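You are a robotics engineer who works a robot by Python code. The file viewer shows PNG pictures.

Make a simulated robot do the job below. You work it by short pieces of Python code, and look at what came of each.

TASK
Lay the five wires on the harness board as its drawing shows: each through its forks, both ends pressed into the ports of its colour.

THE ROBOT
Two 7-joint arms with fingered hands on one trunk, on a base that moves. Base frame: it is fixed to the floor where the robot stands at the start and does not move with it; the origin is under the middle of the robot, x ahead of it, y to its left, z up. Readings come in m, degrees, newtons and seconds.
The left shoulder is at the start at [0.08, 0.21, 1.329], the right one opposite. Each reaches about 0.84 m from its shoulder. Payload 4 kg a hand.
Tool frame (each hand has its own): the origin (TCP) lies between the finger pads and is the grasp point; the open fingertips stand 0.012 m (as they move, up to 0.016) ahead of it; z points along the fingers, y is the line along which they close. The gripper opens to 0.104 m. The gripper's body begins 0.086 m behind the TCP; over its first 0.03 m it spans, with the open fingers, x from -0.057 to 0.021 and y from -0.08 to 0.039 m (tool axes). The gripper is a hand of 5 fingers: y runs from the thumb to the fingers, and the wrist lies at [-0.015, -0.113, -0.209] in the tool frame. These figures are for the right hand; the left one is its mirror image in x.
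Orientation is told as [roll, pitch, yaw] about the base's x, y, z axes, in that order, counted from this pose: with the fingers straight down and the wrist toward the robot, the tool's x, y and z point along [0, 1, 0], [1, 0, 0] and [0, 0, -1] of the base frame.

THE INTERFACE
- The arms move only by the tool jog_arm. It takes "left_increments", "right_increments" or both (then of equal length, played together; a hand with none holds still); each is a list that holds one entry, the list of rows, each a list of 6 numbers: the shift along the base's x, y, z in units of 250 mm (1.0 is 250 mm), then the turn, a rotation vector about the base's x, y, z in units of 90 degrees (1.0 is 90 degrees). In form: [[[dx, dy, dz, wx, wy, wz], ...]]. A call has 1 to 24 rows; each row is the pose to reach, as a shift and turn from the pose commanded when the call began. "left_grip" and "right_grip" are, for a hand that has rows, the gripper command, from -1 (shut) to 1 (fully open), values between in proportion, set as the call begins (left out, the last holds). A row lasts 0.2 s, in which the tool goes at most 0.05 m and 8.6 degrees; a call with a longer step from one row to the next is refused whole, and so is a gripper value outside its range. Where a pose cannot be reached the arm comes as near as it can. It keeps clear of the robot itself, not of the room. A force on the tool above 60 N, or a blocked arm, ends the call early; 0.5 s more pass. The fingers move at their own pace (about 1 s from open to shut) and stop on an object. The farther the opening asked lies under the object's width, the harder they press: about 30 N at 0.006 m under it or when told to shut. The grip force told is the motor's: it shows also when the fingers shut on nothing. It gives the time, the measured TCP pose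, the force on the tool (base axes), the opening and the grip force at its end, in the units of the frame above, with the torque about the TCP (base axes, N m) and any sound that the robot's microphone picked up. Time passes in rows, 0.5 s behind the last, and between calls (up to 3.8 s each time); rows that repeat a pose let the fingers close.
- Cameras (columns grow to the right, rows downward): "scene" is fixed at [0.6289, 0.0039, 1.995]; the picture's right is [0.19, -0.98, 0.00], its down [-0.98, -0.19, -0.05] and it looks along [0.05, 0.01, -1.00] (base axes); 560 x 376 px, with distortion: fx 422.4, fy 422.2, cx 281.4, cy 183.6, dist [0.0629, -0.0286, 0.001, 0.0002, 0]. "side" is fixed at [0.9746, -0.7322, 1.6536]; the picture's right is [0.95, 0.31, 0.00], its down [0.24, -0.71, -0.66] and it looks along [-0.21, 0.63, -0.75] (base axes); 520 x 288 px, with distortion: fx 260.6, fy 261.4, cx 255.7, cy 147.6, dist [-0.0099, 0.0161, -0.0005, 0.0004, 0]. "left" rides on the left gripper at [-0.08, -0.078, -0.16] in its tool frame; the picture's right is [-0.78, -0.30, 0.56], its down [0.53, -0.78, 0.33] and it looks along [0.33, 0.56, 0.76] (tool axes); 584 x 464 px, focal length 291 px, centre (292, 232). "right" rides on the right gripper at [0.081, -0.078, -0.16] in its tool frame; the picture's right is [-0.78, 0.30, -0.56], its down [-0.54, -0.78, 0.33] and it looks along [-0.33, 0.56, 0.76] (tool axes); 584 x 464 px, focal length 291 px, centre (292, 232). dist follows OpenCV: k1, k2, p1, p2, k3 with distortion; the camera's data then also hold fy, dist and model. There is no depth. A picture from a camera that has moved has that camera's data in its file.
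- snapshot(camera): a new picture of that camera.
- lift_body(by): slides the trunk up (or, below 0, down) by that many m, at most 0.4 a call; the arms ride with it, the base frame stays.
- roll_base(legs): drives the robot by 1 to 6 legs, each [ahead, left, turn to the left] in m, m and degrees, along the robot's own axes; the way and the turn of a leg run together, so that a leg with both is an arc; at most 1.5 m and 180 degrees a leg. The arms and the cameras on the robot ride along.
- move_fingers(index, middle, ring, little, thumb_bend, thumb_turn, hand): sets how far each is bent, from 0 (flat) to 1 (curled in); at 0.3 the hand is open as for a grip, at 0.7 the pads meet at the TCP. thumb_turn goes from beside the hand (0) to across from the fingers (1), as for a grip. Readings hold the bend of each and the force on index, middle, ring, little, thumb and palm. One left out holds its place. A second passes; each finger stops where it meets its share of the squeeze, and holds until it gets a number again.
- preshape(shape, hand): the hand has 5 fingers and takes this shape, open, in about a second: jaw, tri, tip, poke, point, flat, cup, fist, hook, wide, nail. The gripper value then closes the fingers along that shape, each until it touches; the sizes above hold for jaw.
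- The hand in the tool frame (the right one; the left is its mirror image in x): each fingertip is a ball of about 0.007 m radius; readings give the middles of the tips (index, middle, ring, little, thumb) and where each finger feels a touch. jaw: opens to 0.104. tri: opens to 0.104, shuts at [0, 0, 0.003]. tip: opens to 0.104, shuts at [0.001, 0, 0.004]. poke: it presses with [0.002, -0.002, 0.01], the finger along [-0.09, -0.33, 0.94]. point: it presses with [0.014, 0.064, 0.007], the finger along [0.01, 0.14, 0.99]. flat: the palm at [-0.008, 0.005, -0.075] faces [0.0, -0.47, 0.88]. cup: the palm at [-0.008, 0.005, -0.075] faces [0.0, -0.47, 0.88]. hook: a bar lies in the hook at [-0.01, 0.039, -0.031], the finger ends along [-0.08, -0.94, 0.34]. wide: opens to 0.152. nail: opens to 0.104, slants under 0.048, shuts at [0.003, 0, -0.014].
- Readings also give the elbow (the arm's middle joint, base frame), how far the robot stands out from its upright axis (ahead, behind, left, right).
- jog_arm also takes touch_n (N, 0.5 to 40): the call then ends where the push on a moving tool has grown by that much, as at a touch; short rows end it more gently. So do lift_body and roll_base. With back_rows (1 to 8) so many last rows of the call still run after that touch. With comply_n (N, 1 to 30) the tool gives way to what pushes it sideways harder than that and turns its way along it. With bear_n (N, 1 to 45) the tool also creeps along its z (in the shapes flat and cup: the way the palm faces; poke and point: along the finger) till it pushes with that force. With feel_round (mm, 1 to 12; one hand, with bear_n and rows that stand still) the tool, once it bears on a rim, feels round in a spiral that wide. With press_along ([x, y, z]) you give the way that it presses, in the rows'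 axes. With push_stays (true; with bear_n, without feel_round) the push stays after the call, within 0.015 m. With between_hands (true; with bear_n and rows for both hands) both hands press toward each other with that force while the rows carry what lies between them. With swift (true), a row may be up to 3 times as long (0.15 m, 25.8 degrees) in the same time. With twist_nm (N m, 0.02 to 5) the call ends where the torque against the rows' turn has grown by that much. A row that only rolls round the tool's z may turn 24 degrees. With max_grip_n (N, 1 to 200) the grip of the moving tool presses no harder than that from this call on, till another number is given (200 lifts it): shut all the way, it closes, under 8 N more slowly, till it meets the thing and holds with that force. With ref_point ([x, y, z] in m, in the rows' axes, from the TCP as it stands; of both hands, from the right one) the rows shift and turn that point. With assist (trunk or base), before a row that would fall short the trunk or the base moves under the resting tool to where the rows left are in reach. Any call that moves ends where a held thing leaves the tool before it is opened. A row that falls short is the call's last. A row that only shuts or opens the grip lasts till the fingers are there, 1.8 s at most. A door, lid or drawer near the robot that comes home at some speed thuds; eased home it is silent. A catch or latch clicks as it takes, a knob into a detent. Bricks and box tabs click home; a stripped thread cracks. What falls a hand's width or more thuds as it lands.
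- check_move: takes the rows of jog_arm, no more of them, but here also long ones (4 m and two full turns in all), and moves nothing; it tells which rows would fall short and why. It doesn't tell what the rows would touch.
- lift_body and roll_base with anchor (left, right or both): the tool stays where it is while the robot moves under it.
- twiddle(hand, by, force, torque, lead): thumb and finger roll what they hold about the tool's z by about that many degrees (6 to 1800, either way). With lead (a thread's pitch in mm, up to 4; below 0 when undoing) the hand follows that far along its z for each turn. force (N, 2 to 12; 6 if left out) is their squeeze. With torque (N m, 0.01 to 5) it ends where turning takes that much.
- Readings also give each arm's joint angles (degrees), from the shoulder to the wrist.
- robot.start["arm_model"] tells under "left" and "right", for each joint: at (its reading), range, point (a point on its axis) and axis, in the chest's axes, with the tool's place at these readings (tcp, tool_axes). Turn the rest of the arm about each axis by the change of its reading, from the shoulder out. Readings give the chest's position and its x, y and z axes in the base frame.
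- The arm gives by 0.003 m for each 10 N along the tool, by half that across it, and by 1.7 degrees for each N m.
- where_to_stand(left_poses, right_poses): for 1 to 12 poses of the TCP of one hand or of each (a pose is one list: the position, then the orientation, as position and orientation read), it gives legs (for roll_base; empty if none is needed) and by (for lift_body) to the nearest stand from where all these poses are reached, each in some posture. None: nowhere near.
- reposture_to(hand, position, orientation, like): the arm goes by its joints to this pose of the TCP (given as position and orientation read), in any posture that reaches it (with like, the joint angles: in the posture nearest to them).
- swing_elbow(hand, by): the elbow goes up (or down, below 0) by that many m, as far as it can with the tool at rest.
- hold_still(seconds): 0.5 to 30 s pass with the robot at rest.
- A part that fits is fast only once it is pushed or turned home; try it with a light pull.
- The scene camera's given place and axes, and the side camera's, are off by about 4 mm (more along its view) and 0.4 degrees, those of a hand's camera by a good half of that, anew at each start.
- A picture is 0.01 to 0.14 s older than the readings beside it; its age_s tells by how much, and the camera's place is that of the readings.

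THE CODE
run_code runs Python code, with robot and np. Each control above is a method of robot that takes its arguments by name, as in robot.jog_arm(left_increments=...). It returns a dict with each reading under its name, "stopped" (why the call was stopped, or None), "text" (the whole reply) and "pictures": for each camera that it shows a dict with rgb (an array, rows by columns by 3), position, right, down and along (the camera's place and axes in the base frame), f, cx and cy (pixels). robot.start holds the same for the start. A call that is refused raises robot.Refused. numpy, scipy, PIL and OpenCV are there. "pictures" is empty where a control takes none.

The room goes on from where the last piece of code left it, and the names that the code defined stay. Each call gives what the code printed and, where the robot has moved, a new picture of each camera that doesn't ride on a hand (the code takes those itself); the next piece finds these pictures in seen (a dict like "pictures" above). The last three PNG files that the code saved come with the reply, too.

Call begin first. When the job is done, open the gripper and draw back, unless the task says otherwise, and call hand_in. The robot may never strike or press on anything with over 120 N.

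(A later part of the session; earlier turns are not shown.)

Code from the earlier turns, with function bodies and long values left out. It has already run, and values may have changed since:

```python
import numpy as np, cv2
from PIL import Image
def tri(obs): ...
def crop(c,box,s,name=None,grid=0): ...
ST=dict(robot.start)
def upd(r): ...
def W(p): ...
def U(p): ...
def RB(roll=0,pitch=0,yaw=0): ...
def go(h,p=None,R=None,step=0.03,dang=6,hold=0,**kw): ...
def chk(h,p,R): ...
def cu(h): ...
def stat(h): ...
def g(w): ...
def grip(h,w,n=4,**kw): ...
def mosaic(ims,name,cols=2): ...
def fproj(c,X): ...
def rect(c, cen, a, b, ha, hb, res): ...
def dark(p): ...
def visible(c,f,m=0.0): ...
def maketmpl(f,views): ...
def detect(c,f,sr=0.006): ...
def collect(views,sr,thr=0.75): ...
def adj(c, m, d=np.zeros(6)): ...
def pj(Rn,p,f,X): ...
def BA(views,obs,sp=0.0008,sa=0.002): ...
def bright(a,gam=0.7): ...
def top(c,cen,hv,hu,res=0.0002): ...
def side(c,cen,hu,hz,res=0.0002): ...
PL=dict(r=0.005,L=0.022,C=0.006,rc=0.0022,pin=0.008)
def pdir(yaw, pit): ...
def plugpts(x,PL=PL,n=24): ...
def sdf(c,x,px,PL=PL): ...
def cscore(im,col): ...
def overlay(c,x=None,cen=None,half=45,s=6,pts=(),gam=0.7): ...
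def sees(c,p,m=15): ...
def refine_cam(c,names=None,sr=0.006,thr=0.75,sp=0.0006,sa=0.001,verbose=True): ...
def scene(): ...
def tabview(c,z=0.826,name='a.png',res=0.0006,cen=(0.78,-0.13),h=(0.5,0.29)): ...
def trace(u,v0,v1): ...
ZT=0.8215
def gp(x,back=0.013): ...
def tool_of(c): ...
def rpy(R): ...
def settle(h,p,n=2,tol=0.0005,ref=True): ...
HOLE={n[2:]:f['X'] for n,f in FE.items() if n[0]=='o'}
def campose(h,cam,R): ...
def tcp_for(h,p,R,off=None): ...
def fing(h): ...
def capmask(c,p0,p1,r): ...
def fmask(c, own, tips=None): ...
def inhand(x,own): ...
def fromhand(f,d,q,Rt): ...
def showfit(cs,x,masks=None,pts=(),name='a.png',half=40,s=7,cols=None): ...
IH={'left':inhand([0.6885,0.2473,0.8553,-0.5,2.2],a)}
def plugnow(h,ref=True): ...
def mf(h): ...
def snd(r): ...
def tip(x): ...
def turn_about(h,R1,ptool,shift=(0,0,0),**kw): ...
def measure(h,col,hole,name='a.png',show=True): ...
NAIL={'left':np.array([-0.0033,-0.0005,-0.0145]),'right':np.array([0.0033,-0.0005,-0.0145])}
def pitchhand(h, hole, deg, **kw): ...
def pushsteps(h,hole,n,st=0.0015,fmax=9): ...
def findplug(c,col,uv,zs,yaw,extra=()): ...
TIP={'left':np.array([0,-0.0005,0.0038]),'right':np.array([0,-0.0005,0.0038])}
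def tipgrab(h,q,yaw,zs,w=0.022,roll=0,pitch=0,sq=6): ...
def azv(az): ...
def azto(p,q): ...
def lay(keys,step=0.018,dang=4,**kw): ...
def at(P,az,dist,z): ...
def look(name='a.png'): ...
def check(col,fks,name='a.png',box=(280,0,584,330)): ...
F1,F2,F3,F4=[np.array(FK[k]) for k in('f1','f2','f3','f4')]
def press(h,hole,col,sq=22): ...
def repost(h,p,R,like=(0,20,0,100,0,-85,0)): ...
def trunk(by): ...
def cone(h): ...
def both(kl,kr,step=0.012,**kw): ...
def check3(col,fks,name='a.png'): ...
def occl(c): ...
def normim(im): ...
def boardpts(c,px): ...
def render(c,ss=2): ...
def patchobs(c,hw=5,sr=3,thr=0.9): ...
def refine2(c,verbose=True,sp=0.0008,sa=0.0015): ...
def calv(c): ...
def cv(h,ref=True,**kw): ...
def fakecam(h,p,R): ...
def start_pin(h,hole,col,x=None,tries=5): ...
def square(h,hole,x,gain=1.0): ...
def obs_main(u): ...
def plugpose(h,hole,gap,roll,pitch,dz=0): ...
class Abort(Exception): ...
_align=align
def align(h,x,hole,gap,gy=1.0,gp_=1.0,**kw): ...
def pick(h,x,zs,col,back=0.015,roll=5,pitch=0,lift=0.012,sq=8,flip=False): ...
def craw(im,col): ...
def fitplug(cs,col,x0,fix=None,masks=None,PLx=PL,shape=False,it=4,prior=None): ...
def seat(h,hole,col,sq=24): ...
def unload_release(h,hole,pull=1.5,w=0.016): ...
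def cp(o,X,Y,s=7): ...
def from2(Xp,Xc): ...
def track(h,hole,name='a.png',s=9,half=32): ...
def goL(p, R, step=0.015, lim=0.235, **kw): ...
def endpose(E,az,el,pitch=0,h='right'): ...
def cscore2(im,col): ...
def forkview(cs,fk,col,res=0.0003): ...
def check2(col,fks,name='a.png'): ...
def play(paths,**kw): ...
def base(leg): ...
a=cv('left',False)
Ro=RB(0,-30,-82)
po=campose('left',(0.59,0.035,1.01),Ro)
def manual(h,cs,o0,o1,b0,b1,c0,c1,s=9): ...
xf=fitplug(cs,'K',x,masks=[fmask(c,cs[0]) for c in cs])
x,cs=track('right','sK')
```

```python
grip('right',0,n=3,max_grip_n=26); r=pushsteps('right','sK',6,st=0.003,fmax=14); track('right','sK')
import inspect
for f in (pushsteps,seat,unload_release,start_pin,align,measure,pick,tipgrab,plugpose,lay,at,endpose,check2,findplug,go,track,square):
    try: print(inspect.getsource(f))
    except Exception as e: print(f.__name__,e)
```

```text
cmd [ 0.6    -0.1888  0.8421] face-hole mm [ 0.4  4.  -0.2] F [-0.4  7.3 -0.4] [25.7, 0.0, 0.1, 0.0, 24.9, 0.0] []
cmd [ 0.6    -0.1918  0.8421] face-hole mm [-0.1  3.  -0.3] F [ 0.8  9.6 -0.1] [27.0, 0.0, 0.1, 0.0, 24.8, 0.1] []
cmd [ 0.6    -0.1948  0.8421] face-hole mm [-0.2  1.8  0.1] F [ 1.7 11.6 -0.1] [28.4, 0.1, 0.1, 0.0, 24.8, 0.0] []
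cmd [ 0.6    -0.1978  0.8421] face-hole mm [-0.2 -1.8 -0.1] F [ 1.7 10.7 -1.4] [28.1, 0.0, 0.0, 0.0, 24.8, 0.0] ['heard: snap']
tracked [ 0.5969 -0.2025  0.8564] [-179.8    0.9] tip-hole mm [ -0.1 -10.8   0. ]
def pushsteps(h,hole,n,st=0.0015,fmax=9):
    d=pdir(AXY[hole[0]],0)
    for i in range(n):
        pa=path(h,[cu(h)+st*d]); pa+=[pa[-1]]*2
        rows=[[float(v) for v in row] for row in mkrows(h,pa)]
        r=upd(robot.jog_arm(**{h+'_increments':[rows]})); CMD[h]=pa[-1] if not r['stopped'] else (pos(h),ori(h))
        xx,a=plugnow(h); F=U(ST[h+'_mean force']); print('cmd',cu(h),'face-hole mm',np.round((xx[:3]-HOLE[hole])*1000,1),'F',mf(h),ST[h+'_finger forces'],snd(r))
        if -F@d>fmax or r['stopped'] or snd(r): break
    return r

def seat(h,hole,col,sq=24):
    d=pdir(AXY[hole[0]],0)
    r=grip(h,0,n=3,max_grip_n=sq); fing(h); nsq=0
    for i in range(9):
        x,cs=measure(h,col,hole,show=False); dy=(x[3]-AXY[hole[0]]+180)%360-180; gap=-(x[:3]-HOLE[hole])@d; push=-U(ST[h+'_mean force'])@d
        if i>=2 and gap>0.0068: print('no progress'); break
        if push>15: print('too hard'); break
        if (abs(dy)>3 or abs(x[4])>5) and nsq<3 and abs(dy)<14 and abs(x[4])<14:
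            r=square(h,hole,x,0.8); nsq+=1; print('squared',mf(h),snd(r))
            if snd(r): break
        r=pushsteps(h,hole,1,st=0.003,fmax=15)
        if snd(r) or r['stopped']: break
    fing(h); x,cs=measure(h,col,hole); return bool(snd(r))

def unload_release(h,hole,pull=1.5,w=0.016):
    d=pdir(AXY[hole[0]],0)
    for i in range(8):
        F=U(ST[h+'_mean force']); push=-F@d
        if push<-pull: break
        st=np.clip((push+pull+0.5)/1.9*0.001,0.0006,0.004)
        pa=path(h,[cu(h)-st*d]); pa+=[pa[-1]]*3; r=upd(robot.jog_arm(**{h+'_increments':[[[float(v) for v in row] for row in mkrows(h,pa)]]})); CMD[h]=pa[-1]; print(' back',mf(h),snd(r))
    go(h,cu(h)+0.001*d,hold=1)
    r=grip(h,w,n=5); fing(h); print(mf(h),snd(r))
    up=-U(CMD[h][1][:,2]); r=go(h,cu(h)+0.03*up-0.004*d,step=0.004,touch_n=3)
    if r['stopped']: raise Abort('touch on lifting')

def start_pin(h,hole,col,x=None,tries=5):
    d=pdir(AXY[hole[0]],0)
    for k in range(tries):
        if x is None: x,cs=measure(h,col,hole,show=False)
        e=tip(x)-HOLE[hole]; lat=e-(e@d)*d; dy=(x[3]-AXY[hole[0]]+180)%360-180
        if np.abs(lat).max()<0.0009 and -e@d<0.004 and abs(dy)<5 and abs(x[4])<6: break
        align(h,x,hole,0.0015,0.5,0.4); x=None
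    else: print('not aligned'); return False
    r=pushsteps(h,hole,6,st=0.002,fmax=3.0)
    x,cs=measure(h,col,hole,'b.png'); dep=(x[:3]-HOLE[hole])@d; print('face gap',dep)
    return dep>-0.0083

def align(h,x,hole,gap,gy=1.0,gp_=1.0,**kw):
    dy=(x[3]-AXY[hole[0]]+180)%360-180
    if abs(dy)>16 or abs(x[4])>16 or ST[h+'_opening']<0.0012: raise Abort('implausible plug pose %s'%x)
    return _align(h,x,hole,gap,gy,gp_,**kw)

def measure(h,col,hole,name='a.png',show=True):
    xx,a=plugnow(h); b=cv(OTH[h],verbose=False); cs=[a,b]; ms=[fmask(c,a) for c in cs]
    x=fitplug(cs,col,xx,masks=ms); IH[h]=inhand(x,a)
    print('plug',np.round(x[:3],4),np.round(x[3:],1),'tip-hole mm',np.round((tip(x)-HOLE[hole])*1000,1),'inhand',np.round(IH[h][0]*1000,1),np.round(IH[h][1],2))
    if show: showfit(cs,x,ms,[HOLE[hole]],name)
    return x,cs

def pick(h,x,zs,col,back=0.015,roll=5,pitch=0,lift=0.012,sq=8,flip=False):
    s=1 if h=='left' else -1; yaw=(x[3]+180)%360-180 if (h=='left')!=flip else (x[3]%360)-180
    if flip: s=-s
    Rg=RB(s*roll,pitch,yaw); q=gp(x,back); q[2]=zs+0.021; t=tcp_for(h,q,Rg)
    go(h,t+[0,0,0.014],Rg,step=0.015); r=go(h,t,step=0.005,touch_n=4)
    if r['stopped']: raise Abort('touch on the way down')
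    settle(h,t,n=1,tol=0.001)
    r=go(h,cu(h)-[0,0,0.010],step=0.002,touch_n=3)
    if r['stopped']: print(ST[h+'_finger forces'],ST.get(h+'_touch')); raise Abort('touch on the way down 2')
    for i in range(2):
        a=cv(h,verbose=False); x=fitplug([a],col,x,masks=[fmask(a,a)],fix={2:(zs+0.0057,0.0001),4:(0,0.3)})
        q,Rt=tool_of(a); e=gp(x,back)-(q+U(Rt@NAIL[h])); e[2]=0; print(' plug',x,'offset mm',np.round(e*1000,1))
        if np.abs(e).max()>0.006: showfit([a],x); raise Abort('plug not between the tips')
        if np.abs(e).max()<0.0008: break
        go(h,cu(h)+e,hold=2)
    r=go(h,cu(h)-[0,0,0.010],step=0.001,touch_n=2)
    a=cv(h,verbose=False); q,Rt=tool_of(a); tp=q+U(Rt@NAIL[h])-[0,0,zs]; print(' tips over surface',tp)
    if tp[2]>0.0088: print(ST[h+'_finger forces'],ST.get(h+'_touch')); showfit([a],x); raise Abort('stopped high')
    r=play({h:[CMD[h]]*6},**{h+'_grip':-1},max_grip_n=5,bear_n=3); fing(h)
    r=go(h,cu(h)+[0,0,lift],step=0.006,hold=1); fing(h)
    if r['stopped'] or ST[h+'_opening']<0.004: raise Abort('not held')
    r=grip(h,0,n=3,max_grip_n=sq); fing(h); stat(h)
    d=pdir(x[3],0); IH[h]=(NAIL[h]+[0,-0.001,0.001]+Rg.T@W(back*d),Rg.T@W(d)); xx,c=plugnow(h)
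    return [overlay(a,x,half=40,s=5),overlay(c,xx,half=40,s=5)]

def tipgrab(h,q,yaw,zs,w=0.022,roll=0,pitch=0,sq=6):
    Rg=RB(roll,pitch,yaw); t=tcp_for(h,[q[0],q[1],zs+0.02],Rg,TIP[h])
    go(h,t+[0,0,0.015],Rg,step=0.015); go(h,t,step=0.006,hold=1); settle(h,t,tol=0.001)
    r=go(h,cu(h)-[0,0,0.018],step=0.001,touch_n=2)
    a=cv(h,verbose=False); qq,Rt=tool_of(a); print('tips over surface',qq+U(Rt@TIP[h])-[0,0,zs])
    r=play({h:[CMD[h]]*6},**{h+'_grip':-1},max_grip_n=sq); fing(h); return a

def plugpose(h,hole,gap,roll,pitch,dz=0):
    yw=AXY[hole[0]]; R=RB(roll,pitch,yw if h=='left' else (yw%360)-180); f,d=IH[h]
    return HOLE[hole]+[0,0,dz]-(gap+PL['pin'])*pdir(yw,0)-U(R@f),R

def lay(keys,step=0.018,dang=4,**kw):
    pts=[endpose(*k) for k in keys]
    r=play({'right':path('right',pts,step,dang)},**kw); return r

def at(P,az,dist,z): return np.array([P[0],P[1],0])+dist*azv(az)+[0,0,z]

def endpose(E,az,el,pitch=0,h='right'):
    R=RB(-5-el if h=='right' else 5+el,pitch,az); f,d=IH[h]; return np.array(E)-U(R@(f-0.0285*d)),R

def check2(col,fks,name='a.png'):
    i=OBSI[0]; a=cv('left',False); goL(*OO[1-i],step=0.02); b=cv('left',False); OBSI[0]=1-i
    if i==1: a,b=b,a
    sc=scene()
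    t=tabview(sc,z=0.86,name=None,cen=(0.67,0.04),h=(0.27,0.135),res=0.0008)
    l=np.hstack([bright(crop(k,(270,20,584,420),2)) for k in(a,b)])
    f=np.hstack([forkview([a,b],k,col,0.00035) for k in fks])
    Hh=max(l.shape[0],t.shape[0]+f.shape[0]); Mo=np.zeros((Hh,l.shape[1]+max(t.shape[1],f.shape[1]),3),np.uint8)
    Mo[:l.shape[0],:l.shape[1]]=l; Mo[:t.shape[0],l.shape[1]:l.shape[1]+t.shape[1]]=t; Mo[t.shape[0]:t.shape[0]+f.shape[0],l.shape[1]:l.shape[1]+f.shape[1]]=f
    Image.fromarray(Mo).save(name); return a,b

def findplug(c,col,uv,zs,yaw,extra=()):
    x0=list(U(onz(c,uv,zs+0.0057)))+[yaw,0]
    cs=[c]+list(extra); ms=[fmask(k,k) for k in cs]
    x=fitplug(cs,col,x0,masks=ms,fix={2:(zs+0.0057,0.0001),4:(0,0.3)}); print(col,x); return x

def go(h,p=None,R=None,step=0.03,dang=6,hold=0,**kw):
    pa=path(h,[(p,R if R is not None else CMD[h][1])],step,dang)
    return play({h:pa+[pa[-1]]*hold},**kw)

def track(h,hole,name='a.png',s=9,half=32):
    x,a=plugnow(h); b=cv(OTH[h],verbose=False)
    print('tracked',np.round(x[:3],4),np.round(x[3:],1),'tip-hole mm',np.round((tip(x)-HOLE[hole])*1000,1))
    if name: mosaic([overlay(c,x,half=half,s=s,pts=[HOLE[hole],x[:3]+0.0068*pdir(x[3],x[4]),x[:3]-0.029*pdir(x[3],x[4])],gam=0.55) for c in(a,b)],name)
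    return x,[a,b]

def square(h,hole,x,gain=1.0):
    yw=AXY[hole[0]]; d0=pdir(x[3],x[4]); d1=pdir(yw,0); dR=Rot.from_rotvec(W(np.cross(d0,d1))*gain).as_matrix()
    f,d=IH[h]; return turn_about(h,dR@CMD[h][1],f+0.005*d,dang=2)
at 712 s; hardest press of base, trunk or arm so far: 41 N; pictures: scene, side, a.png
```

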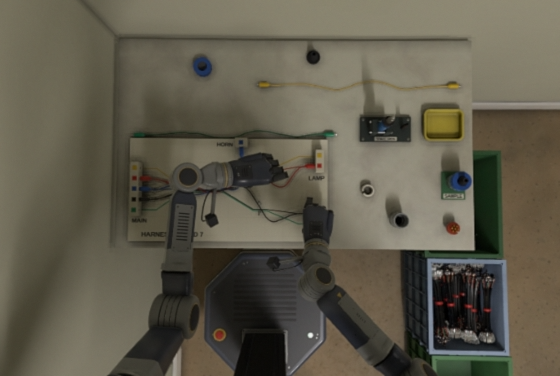

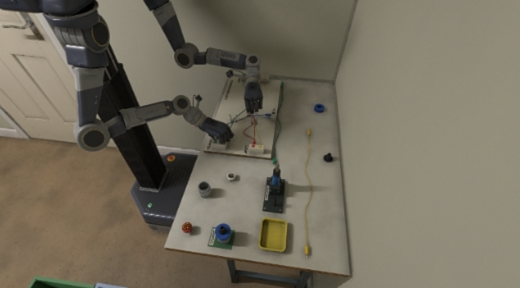

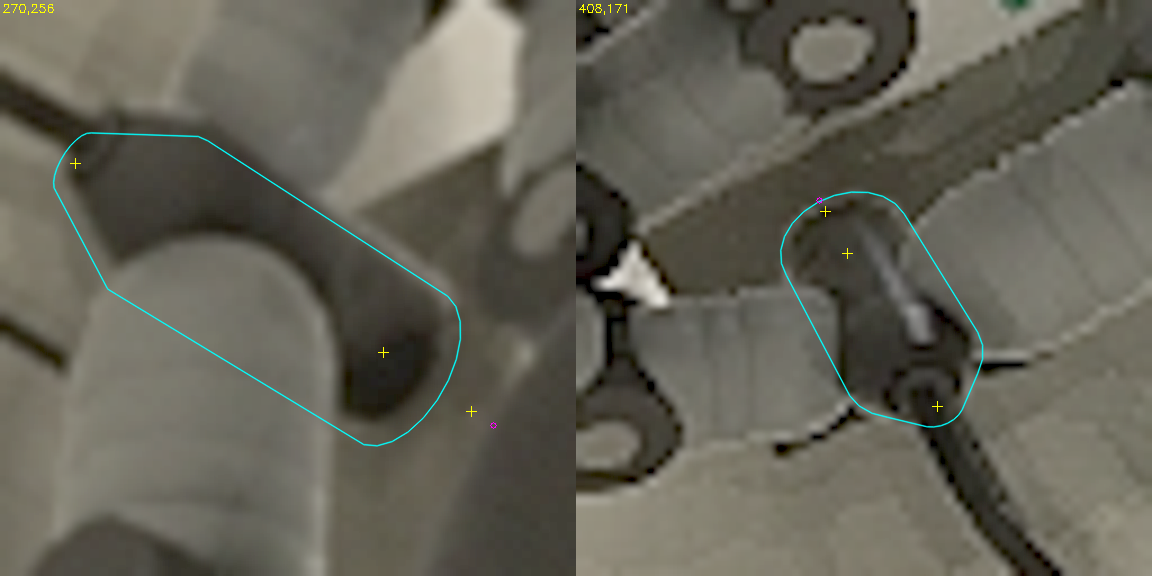

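```python
unload_release('right','sK')
go('right',cu('right')+[0,0,0.06],step=0.02)
a=cv('right'); b=cv('left')
mosaic([bright(a['rgb']) if False else a['rgb'],b['rgb']],'a.png')
stat('right');stat('left')
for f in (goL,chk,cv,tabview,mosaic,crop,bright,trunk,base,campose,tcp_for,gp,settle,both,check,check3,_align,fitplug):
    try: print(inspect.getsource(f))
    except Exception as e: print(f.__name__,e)
print(NAIL,TIP,PL)
```

```text
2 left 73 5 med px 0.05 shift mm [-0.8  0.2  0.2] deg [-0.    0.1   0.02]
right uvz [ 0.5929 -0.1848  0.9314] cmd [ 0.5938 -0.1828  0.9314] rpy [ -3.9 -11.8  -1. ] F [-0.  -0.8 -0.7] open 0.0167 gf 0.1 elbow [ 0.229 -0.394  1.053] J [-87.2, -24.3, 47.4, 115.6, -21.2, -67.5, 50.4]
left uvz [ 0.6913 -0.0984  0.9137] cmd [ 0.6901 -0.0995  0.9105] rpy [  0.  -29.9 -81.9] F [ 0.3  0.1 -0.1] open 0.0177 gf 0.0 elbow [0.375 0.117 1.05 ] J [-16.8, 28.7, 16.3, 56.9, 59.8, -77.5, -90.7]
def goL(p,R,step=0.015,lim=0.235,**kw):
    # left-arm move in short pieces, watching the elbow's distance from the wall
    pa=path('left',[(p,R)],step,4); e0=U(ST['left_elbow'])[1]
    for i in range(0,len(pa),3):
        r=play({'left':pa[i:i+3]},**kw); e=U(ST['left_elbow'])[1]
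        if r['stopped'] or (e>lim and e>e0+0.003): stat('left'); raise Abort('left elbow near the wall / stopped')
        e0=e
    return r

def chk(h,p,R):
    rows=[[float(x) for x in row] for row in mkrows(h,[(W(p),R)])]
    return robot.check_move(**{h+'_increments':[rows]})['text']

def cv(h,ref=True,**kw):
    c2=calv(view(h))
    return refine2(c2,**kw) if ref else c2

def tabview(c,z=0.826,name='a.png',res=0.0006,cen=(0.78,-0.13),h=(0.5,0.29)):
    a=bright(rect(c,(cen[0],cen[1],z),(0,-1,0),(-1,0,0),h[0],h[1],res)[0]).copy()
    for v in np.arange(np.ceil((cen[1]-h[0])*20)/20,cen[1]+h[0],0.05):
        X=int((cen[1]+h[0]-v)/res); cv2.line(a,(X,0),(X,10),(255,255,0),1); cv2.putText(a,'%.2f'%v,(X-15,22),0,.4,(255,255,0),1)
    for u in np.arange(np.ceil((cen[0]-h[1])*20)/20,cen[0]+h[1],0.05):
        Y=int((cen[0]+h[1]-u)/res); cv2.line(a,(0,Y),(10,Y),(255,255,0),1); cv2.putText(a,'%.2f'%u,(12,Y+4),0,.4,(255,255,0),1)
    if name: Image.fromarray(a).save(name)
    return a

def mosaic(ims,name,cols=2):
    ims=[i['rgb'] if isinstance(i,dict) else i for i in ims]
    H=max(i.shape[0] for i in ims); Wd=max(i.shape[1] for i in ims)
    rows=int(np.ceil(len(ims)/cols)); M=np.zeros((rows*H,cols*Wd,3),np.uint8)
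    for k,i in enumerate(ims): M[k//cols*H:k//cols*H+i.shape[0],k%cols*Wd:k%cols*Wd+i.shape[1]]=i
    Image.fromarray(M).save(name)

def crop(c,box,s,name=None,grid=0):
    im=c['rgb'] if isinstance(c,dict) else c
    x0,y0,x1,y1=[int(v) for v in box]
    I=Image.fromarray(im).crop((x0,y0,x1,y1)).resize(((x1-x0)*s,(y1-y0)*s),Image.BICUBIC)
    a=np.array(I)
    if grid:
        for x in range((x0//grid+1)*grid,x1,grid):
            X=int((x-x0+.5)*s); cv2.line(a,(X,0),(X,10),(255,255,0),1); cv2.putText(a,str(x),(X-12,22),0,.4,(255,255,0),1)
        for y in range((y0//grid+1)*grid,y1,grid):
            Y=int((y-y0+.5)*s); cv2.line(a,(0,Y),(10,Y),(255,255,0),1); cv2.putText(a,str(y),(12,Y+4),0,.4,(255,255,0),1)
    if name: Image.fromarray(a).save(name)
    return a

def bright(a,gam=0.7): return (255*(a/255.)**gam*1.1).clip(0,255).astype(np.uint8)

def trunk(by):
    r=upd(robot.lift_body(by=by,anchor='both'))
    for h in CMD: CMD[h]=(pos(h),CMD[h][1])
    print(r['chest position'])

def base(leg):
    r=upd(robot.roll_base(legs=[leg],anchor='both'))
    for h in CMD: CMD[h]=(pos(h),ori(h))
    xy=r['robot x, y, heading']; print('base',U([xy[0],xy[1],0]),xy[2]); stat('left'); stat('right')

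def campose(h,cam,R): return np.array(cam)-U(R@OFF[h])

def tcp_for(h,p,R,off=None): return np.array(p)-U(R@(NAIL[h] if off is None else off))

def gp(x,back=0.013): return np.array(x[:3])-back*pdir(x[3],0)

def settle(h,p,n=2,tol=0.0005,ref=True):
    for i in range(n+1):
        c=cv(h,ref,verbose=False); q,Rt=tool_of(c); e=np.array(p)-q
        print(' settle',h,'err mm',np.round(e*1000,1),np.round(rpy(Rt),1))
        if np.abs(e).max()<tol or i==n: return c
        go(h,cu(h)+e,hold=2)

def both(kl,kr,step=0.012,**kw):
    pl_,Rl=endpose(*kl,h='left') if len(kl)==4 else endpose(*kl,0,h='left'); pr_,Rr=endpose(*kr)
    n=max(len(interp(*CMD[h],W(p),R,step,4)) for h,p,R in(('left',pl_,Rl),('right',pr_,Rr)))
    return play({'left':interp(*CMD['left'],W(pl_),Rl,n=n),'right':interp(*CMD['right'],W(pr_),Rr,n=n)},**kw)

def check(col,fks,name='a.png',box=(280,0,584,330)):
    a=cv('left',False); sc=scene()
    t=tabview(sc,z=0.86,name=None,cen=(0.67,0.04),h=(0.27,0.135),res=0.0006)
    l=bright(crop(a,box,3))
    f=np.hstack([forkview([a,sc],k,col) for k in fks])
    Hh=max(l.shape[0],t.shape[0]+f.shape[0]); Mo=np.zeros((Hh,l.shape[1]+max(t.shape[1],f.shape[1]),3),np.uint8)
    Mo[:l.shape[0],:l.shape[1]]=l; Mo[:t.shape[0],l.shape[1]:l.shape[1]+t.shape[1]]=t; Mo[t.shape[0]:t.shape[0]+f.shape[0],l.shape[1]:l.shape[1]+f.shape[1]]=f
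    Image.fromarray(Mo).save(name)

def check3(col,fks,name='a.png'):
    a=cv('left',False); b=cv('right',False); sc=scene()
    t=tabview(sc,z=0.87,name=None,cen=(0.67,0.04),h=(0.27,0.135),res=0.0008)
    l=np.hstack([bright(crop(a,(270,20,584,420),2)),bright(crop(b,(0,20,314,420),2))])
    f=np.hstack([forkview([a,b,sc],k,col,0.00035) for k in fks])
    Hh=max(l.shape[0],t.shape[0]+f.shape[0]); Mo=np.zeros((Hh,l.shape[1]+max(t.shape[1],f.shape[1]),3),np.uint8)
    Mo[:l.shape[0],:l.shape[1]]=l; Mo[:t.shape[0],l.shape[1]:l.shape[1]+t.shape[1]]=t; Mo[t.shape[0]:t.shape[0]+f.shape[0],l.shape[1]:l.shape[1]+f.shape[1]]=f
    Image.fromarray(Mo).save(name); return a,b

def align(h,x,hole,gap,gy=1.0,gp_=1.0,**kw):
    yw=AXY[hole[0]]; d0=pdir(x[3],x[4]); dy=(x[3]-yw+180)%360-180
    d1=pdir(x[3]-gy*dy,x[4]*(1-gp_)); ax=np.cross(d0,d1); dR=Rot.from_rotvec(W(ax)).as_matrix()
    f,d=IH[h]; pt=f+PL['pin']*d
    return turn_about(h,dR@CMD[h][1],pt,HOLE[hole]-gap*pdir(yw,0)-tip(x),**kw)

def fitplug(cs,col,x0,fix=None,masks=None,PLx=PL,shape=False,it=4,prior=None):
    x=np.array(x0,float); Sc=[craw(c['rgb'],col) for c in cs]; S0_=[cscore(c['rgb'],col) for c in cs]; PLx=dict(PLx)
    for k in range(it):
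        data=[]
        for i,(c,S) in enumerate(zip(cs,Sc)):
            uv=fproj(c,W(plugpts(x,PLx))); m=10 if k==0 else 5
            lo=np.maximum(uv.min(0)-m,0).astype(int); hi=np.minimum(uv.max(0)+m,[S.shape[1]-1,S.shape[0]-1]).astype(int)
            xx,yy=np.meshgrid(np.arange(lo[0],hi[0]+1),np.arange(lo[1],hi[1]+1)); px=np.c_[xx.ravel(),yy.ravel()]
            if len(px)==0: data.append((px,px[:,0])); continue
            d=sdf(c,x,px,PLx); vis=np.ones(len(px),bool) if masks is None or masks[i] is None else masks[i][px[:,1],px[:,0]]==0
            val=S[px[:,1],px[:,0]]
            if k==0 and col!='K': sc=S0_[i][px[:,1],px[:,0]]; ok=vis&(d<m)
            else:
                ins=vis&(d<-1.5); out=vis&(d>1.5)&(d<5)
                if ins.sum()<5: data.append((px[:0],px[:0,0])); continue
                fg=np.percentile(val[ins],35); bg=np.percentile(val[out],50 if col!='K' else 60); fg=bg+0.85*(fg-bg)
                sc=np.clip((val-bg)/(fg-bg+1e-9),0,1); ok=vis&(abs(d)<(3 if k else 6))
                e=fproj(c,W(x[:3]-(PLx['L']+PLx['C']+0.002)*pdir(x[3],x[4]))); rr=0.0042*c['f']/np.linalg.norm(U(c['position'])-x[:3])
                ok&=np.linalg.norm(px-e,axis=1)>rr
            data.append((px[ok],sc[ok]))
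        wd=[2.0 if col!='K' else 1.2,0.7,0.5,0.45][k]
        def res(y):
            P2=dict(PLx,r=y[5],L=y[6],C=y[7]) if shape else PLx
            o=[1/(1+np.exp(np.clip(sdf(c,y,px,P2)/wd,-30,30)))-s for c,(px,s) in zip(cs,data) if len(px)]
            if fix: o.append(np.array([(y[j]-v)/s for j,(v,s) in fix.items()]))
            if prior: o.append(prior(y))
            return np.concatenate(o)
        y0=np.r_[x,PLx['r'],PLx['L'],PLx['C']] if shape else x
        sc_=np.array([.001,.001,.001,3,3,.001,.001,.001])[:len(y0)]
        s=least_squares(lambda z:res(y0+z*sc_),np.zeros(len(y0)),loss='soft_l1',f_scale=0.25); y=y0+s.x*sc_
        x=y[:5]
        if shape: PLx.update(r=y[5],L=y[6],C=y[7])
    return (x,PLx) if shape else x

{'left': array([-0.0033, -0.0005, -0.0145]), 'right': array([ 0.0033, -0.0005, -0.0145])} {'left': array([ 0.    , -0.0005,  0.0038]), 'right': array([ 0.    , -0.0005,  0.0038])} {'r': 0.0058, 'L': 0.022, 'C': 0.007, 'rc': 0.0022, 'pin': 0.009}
at 721 s; hardest press of base, trunk or arm so far: 41 N; pictures: scene, side, a.png
```

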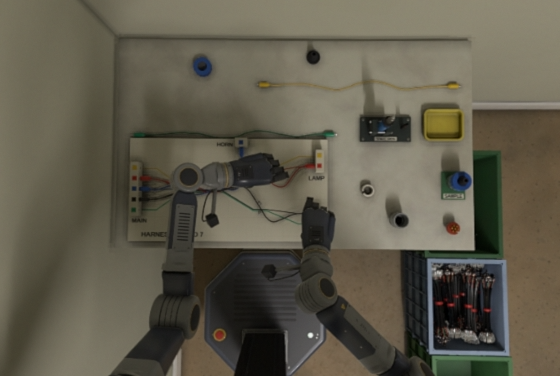

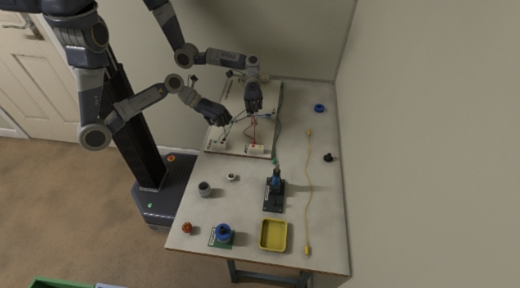

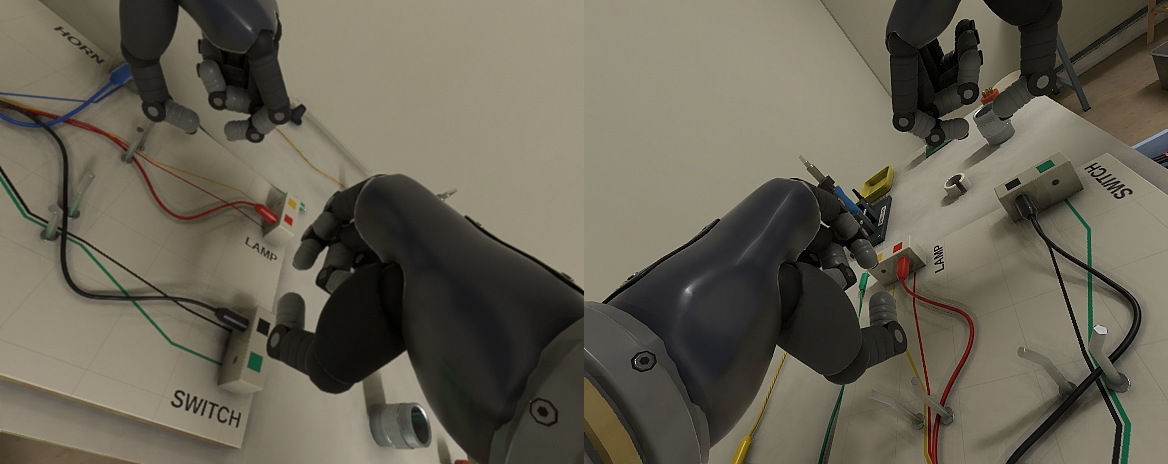

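```python
mosaic([bright(crop(a,(0,130,160,330),5)),bright(crop(b,(410,260,584,460),5))],'a.png')
f=np.hstack([forkview([a,b],k,'K',0.00025) for k in (F4,)]); Image.fromarray(f).save('b.png')
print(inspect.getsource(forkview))
```

```text
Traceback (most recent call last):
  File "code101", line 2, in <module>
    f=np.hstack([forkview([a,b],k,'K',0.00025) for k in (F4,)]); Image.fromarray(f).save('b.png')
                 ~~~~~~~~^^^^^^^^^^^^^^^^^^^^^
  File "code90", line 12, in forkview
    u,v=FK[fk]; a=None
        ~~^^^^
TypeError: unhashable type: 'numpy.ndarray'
at 721 s; hardest press of base, trunk or arm so far: 41 N; pictures: a.png
```

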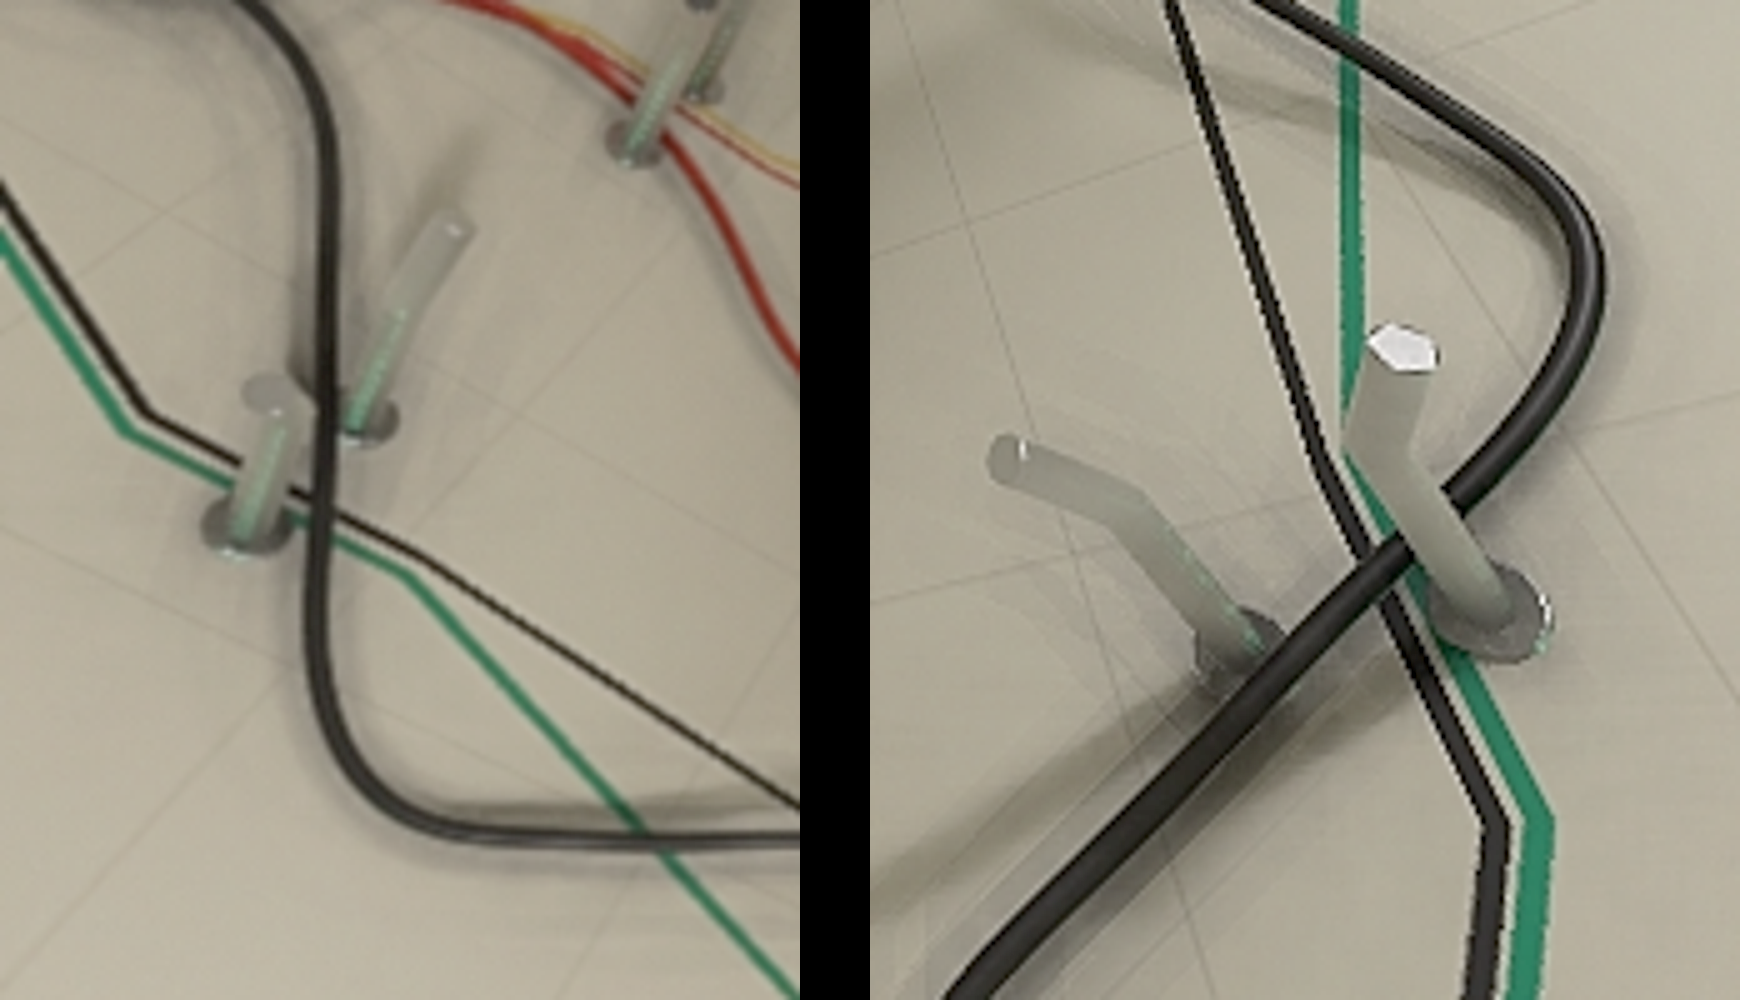

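```python
go('right',[0.66,-0.26,1.0],RB(0,0,0),step=0.02)
goL([0.69,-0.05,0.99],RB(0,-20,-60),step=0.02)
goL([0.78,0.12,1.0],RB(0,0,-10),step=0.02)
go('right',[0.78,-0.27,1.0],RB(0,0,0),step=0.02)
stat('left');stat('right')
base([0.078,0.02,0])
go('left',[0.82,0.20,0.95],RB(0,0,0),step=0.02); go('right',[0.82,-0.235,0.95],RB(0,0,0),step=0.02)
stat('left');stat('right')
a=cv('left'); b=cv('right'); mosaic([bright(a['rgb']),bright(b['rgb'])],'a.png')
sc=scene(); t=tabview(sc,name='b.png',cen=(0.82,-0.13),h=(0.5,0.27),res=0.0007)
```

```text
left uvz [0.7814 0.1205 1.0012] cmd [0.78 0.12 1.  ] rpy [-0.   0.3 -9.8] F [0.2 0.7 0.4] open 0.0177 gf 0.0 elbow [0.412 0.114 1.066] J [-13.8, 36.1, 19.4, 81.6, -1.9, -80.0, -15.9]
right uvz [ 0.7792 -0.2705  1.0021] cmd [ 0.78 -0.27  1.  ] rpy [-0.2  0.1  0. ] F [ 0.4 -0.5  0.9] open 0.0167 gf 0.1 elbow [ 0.426 -0.133  1.107] J [-31.9, 46.6, 57.5, 83.3, -22.2, -75.2, -29.3]
base [ 0.2531 -0.0324  0.    ] 10.4
left uvz [0.7798 0.1208 1.003 ] cmd [0.7798 0.1208 1.003 ] rpy [-0.   0.3 -9.8] F [-0.5 -0.3  0.1] open 0.0177 gf 0.0 elbow [0.426 0.141 1.034] J [-19.3, 23.4, 18.6, 100.2, -1.1, -86.0, -10.4]
right uvz [ 0.7786 -0.2699  1.0012] cmd [ 0.7786 -0.2699  1.0012] rpy [-0.3  0.   0. ] F [-0.5 -0.7  0.3] open 0.0167 gf 0.0 elbow [ 0.456 -0.117  1.072] J [-39.0, 36.3, 63.5, 101.4, -14.9, -83.5, -32.7]
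left uvz [0.821  0.2006 0.9479] cmd [0.82 0.2  0.95] rpy [ 0.1 -0.1  0.1] F [-0.5  1.3  0. ] open 0.0177 gf 0.0 elbow [0.434 0.149 1.036] J [-11.6, 24.2, 22.6, 87.6, -1.8, -73.3, -12.3]
right uvz [ 0.8196 -0.2354  0.9494] cmd [ 0.82  -0.235  0.95 ] rpy [-0.3  0.1  0.1] F [-0.1  0.1  0.1] open 0.0167 gf 0.2 elbow [ 0.449 -0.116  1.071] J [-40.4, 36.0, 62.3, 87.7, -16.8, -70.2, -26.2]
refine2 left 23 0 med px 0.05 shift mm [ 0.3 -2.  -1. ] deg [-0.01 -0.02  0.04]
refine2 right 31 2 med px 0.04 shift mm [-0.2  0.2 -1.1] deg [ 0.01 -0.03  0.01]
at 737 s; hardest press of base, trunk or arm so far: 41 N; pictures: scene, side, a.png, b.png
```

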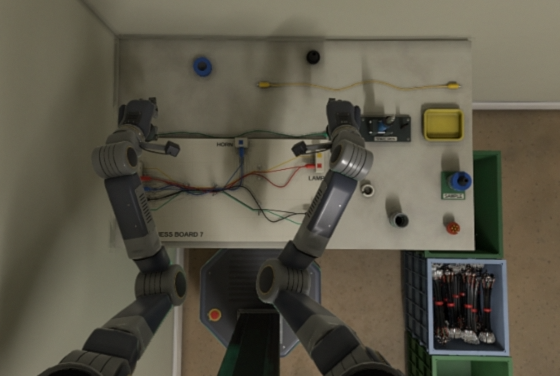

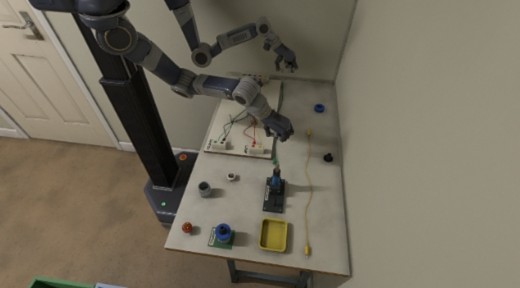

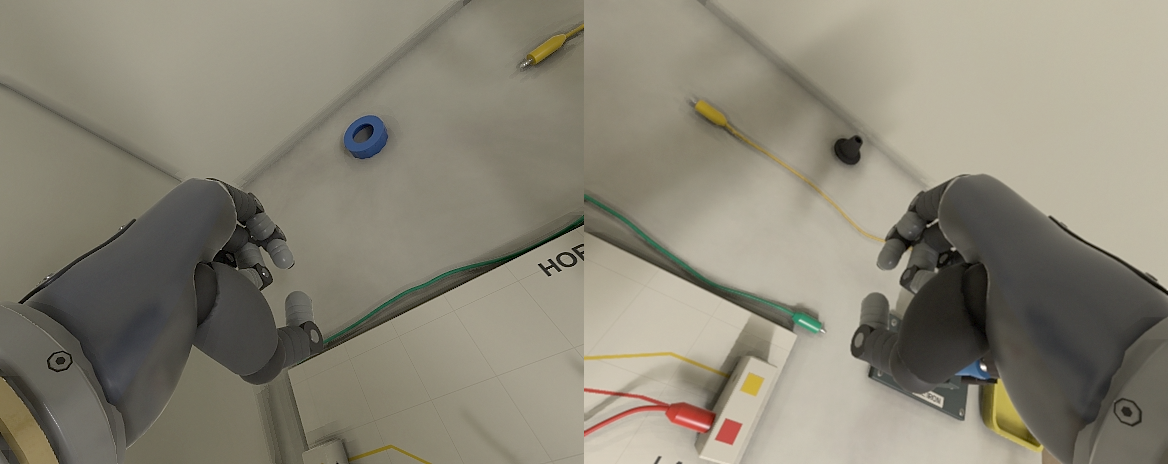

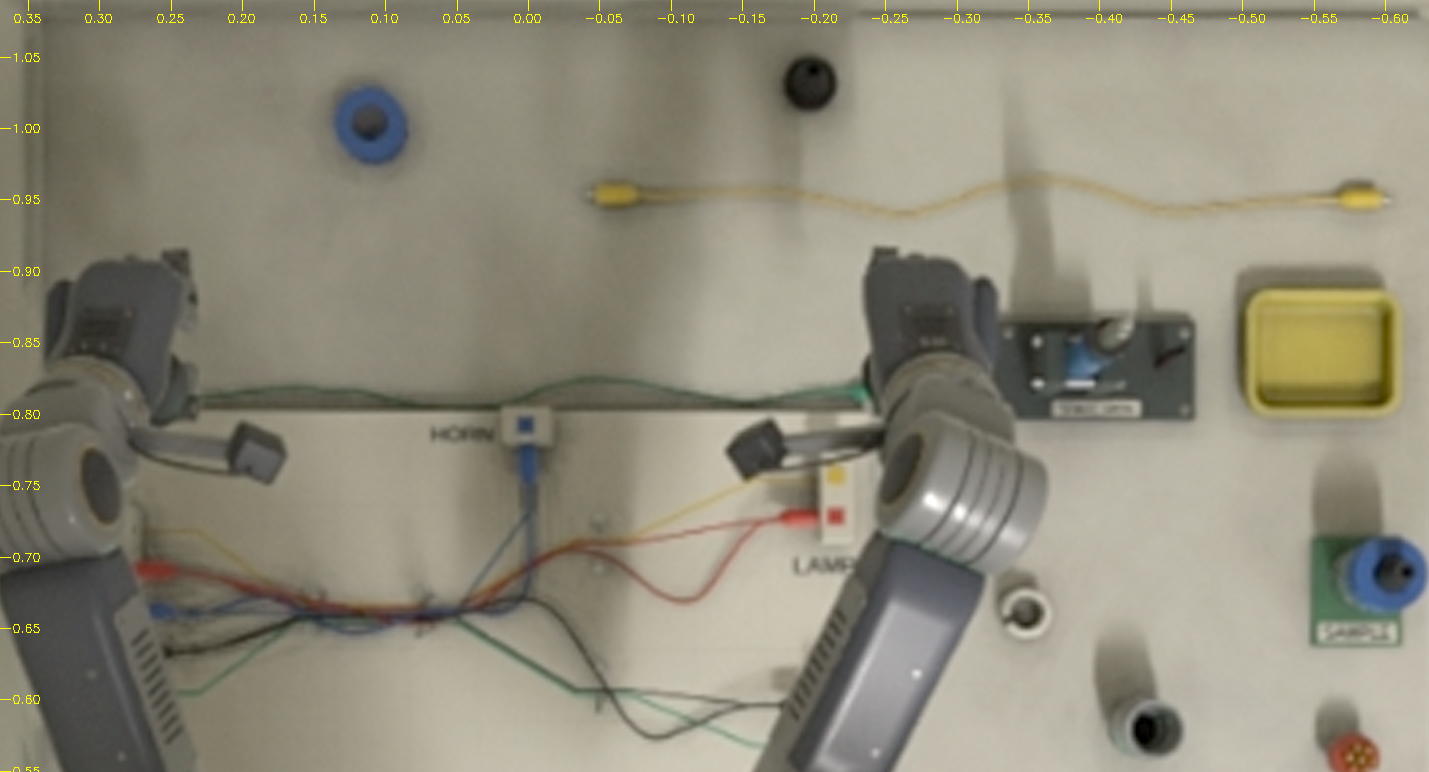

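```python
x=findplug(b,'G',(820-584+2,329),ZT,182); xG=x
upd(robot.preshape(shape='tip',hand='right')); grip('right',0.02,n=4)
q=gp(x,0.008); print(q)
Rg=RB(0,0,x[3]%360-180); t=tcp_for('right',[q[0],q[1],ZT+0.035],Rg,TIP['right'])
r=go('right',t,Rg,step=0.015,touch_n=4,hold=1); print(r['stopped'])
c=cv('right'); x=findplug(c,'G',fproj(c,W(x[:3])[None])[0],ZT,x[3]); xG=x
mosaic([bright(c['rgb']),overlay(c,x,half=50,s=5)],'a.png'); stat('right'); print(ST['right_fingertips'] if 'right_fingertips' in ST else [k for k in ST if k.startswith('right')])
```

```text
G [  0.8157  -0.2542   0.8272 179.0662  -0.0011]
[ 0.8159 -0.2462  0.8272]
None
refine2 right 41 2 med px 0.06 shift mm [-1.1  0.3  0.7] deg [-0.01  0.01  0.09]
G [  0.8154  -0.2543   0.8272 178.5181   0.0019]
right uvz [ 0.8166 -0.2459  0.8606] cmd [ 0.8164 -0.2463  0.8603] rpy [ 0.2 -0.1 -1. ] F [-0.1  0.4  0.5] open 0.021 gf 0.1 elbow [ 0.426 -0.136  1.052] J [-40.2, 28.9, 65.7, 77.4, -10.3, -56.0, -26.5]
[[-0.0002, 0.0169, 0.0039], [-0.0091, -0.0043, -0.0471], [-0.0252, -0.0074, -0.0546], [-0.0363, -0.0073, -0.0616], [0.001, -0.0179, 0.0035]]
at 745 s; hardest press of base, trunk or arm so far: 41 N; pictures: scene, side, a.png
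```

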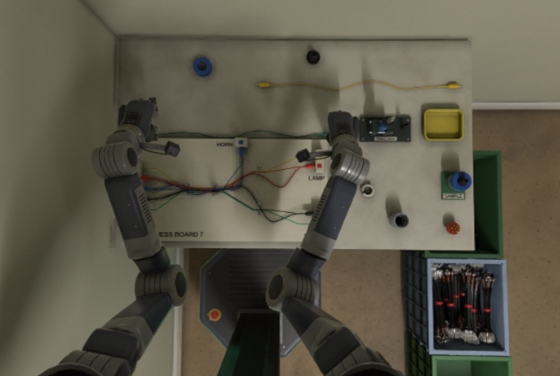

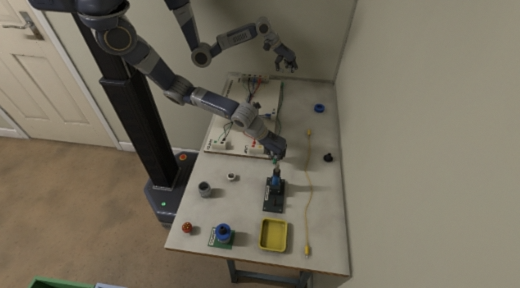

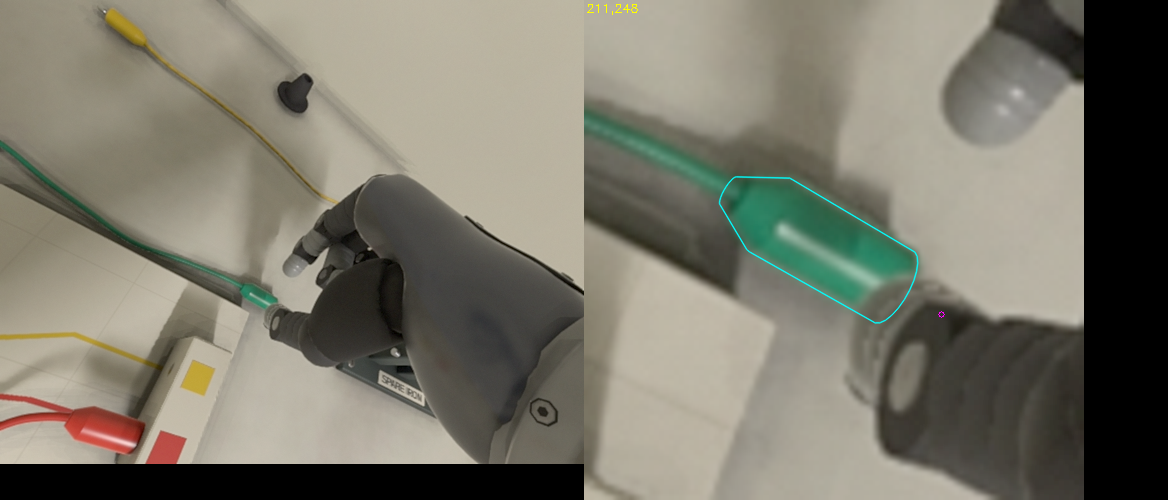

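```python
q=gp(x,0.0065)
a=tipgrab('right',q,-1.0,ZT); stat('right')
r=go('right',cu('right')+[0,0,0.002],step=0.002)
r=go('right',cu('right')+[0.07,-0.015,0],step=0.006,touch_n=5); print(r['stopped']); fing('right')
c=cv('right'); mosaic([bright(a['rgb']),bright(c['rgb'])],'a.png')
```

```text
settle right err mm [-0.  -1.4 -0.2] [ 0.2 -0.  -0.8]
 settle right err mm [-0.1 -0.3 -0.7] [ 0.1 -0.  -0.8]
STOPPED: stopped in row 16 (right hand): the force on the tool changed by as much as was asked; the commanded pose now lies on the row's line, as far along as the tool got
tips over surface [ 0.8168 -0.2469  0.0065]
   0.0053 5.9 [ 0.0014  0.0097  0.0038  0.     -0.0111  0.0032] [5.6 5.2] [[0.0007, 0.0053, 0.0061], [0.0002, -0.0048, 0.0059]]
right uvz [ 0.8174 -0.247   0.8321] cmd [ 0.8167 -0.247   0.8326] rpy [ 0.1 -0.2 -1. ] F [0.3 0.5 1.6] open 0.0053 gf 5.9 elbow [ 0.426 -0.14   1.052] J [-39.4, 28.4, 67.1, 72.7, -9.3, -51.1, -28.2]
None
   0.0051 5.6 [ 0.0014  0.0097  0.0038  0.     -0.0111  0.0032] [4.5 5.9] [[0.0004, 0.0047, 0.006], [0.0, -0.0058, 0.0059]]
no features
at 757 s; hardest press of base, trunk or arm so far: 41 N; pictures: scene, side, a.png
```

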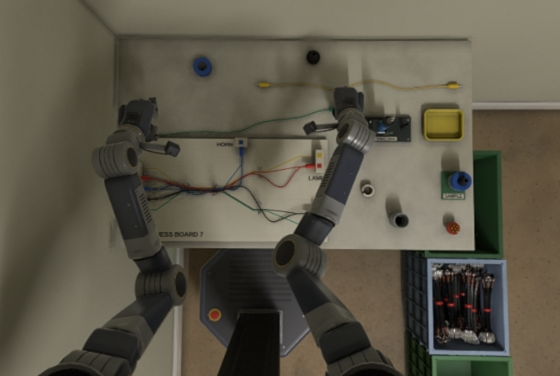

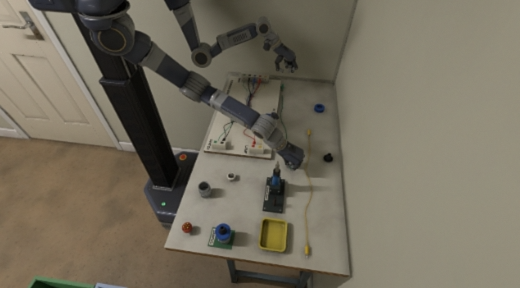

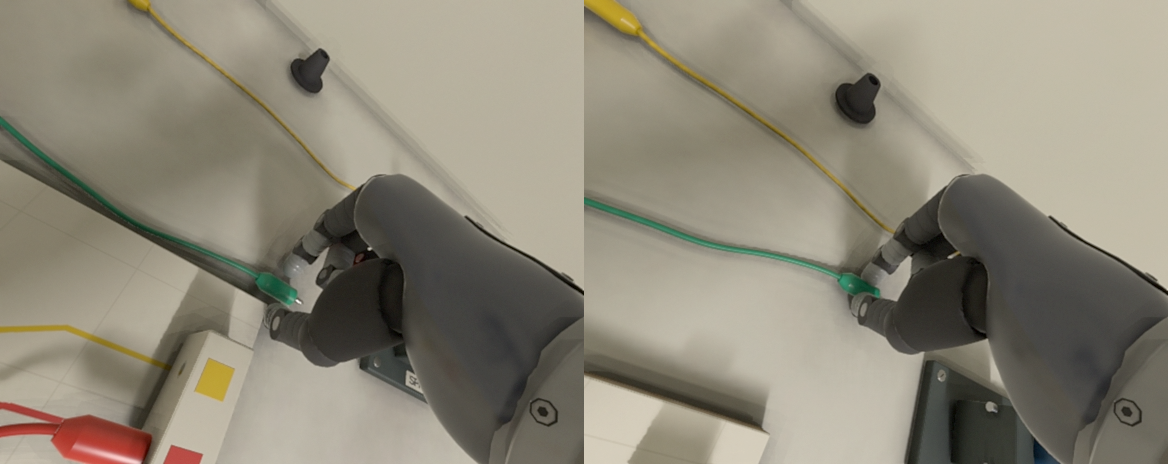

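```python
go('right',cu('right')-[0,0,0.0015],step=0.001); grip('right',0.022,n=4); go('right',cu('right')+[0,0,0.05],step=0.01)
r=upd(robot.preshape(shape='poke',hand='left')); print(ST['left_fingertips'])
go('left',[0.845,0.245,0.885],RB(0,0,0),step=0.015,touch_n=4,hold=1); stat('left')
a=cv('left'); mosaic([bright(crop(a,(0,0,584,464),2))],'a.png',1)
```

```text
[[-0.0003, 0.0074, 0.0043], [0.0091, -0.0035, -0.0447], [0.0249, -0.0068, -0.0523], [0.0391, -0.0075, -0.0559], [-0.01, 0.0011, -0.0387]]
left uvz [0.845  0.2451 0.8819] cmd [0.845 0.245 0.885] rpy [ 0.1 -0.1  0.1] F [0.3 0.1 0.9] open 0.0 gf 0.1 elbow [0.449 0.161 1.042] J [-4.8, 26.2, 24.2, 72.0, 2.1, -60.7, -21.0]
no features
at 767 s; hardest press of base, trunk or arm so far: 41 N; pictures: scene, side, a.png
```

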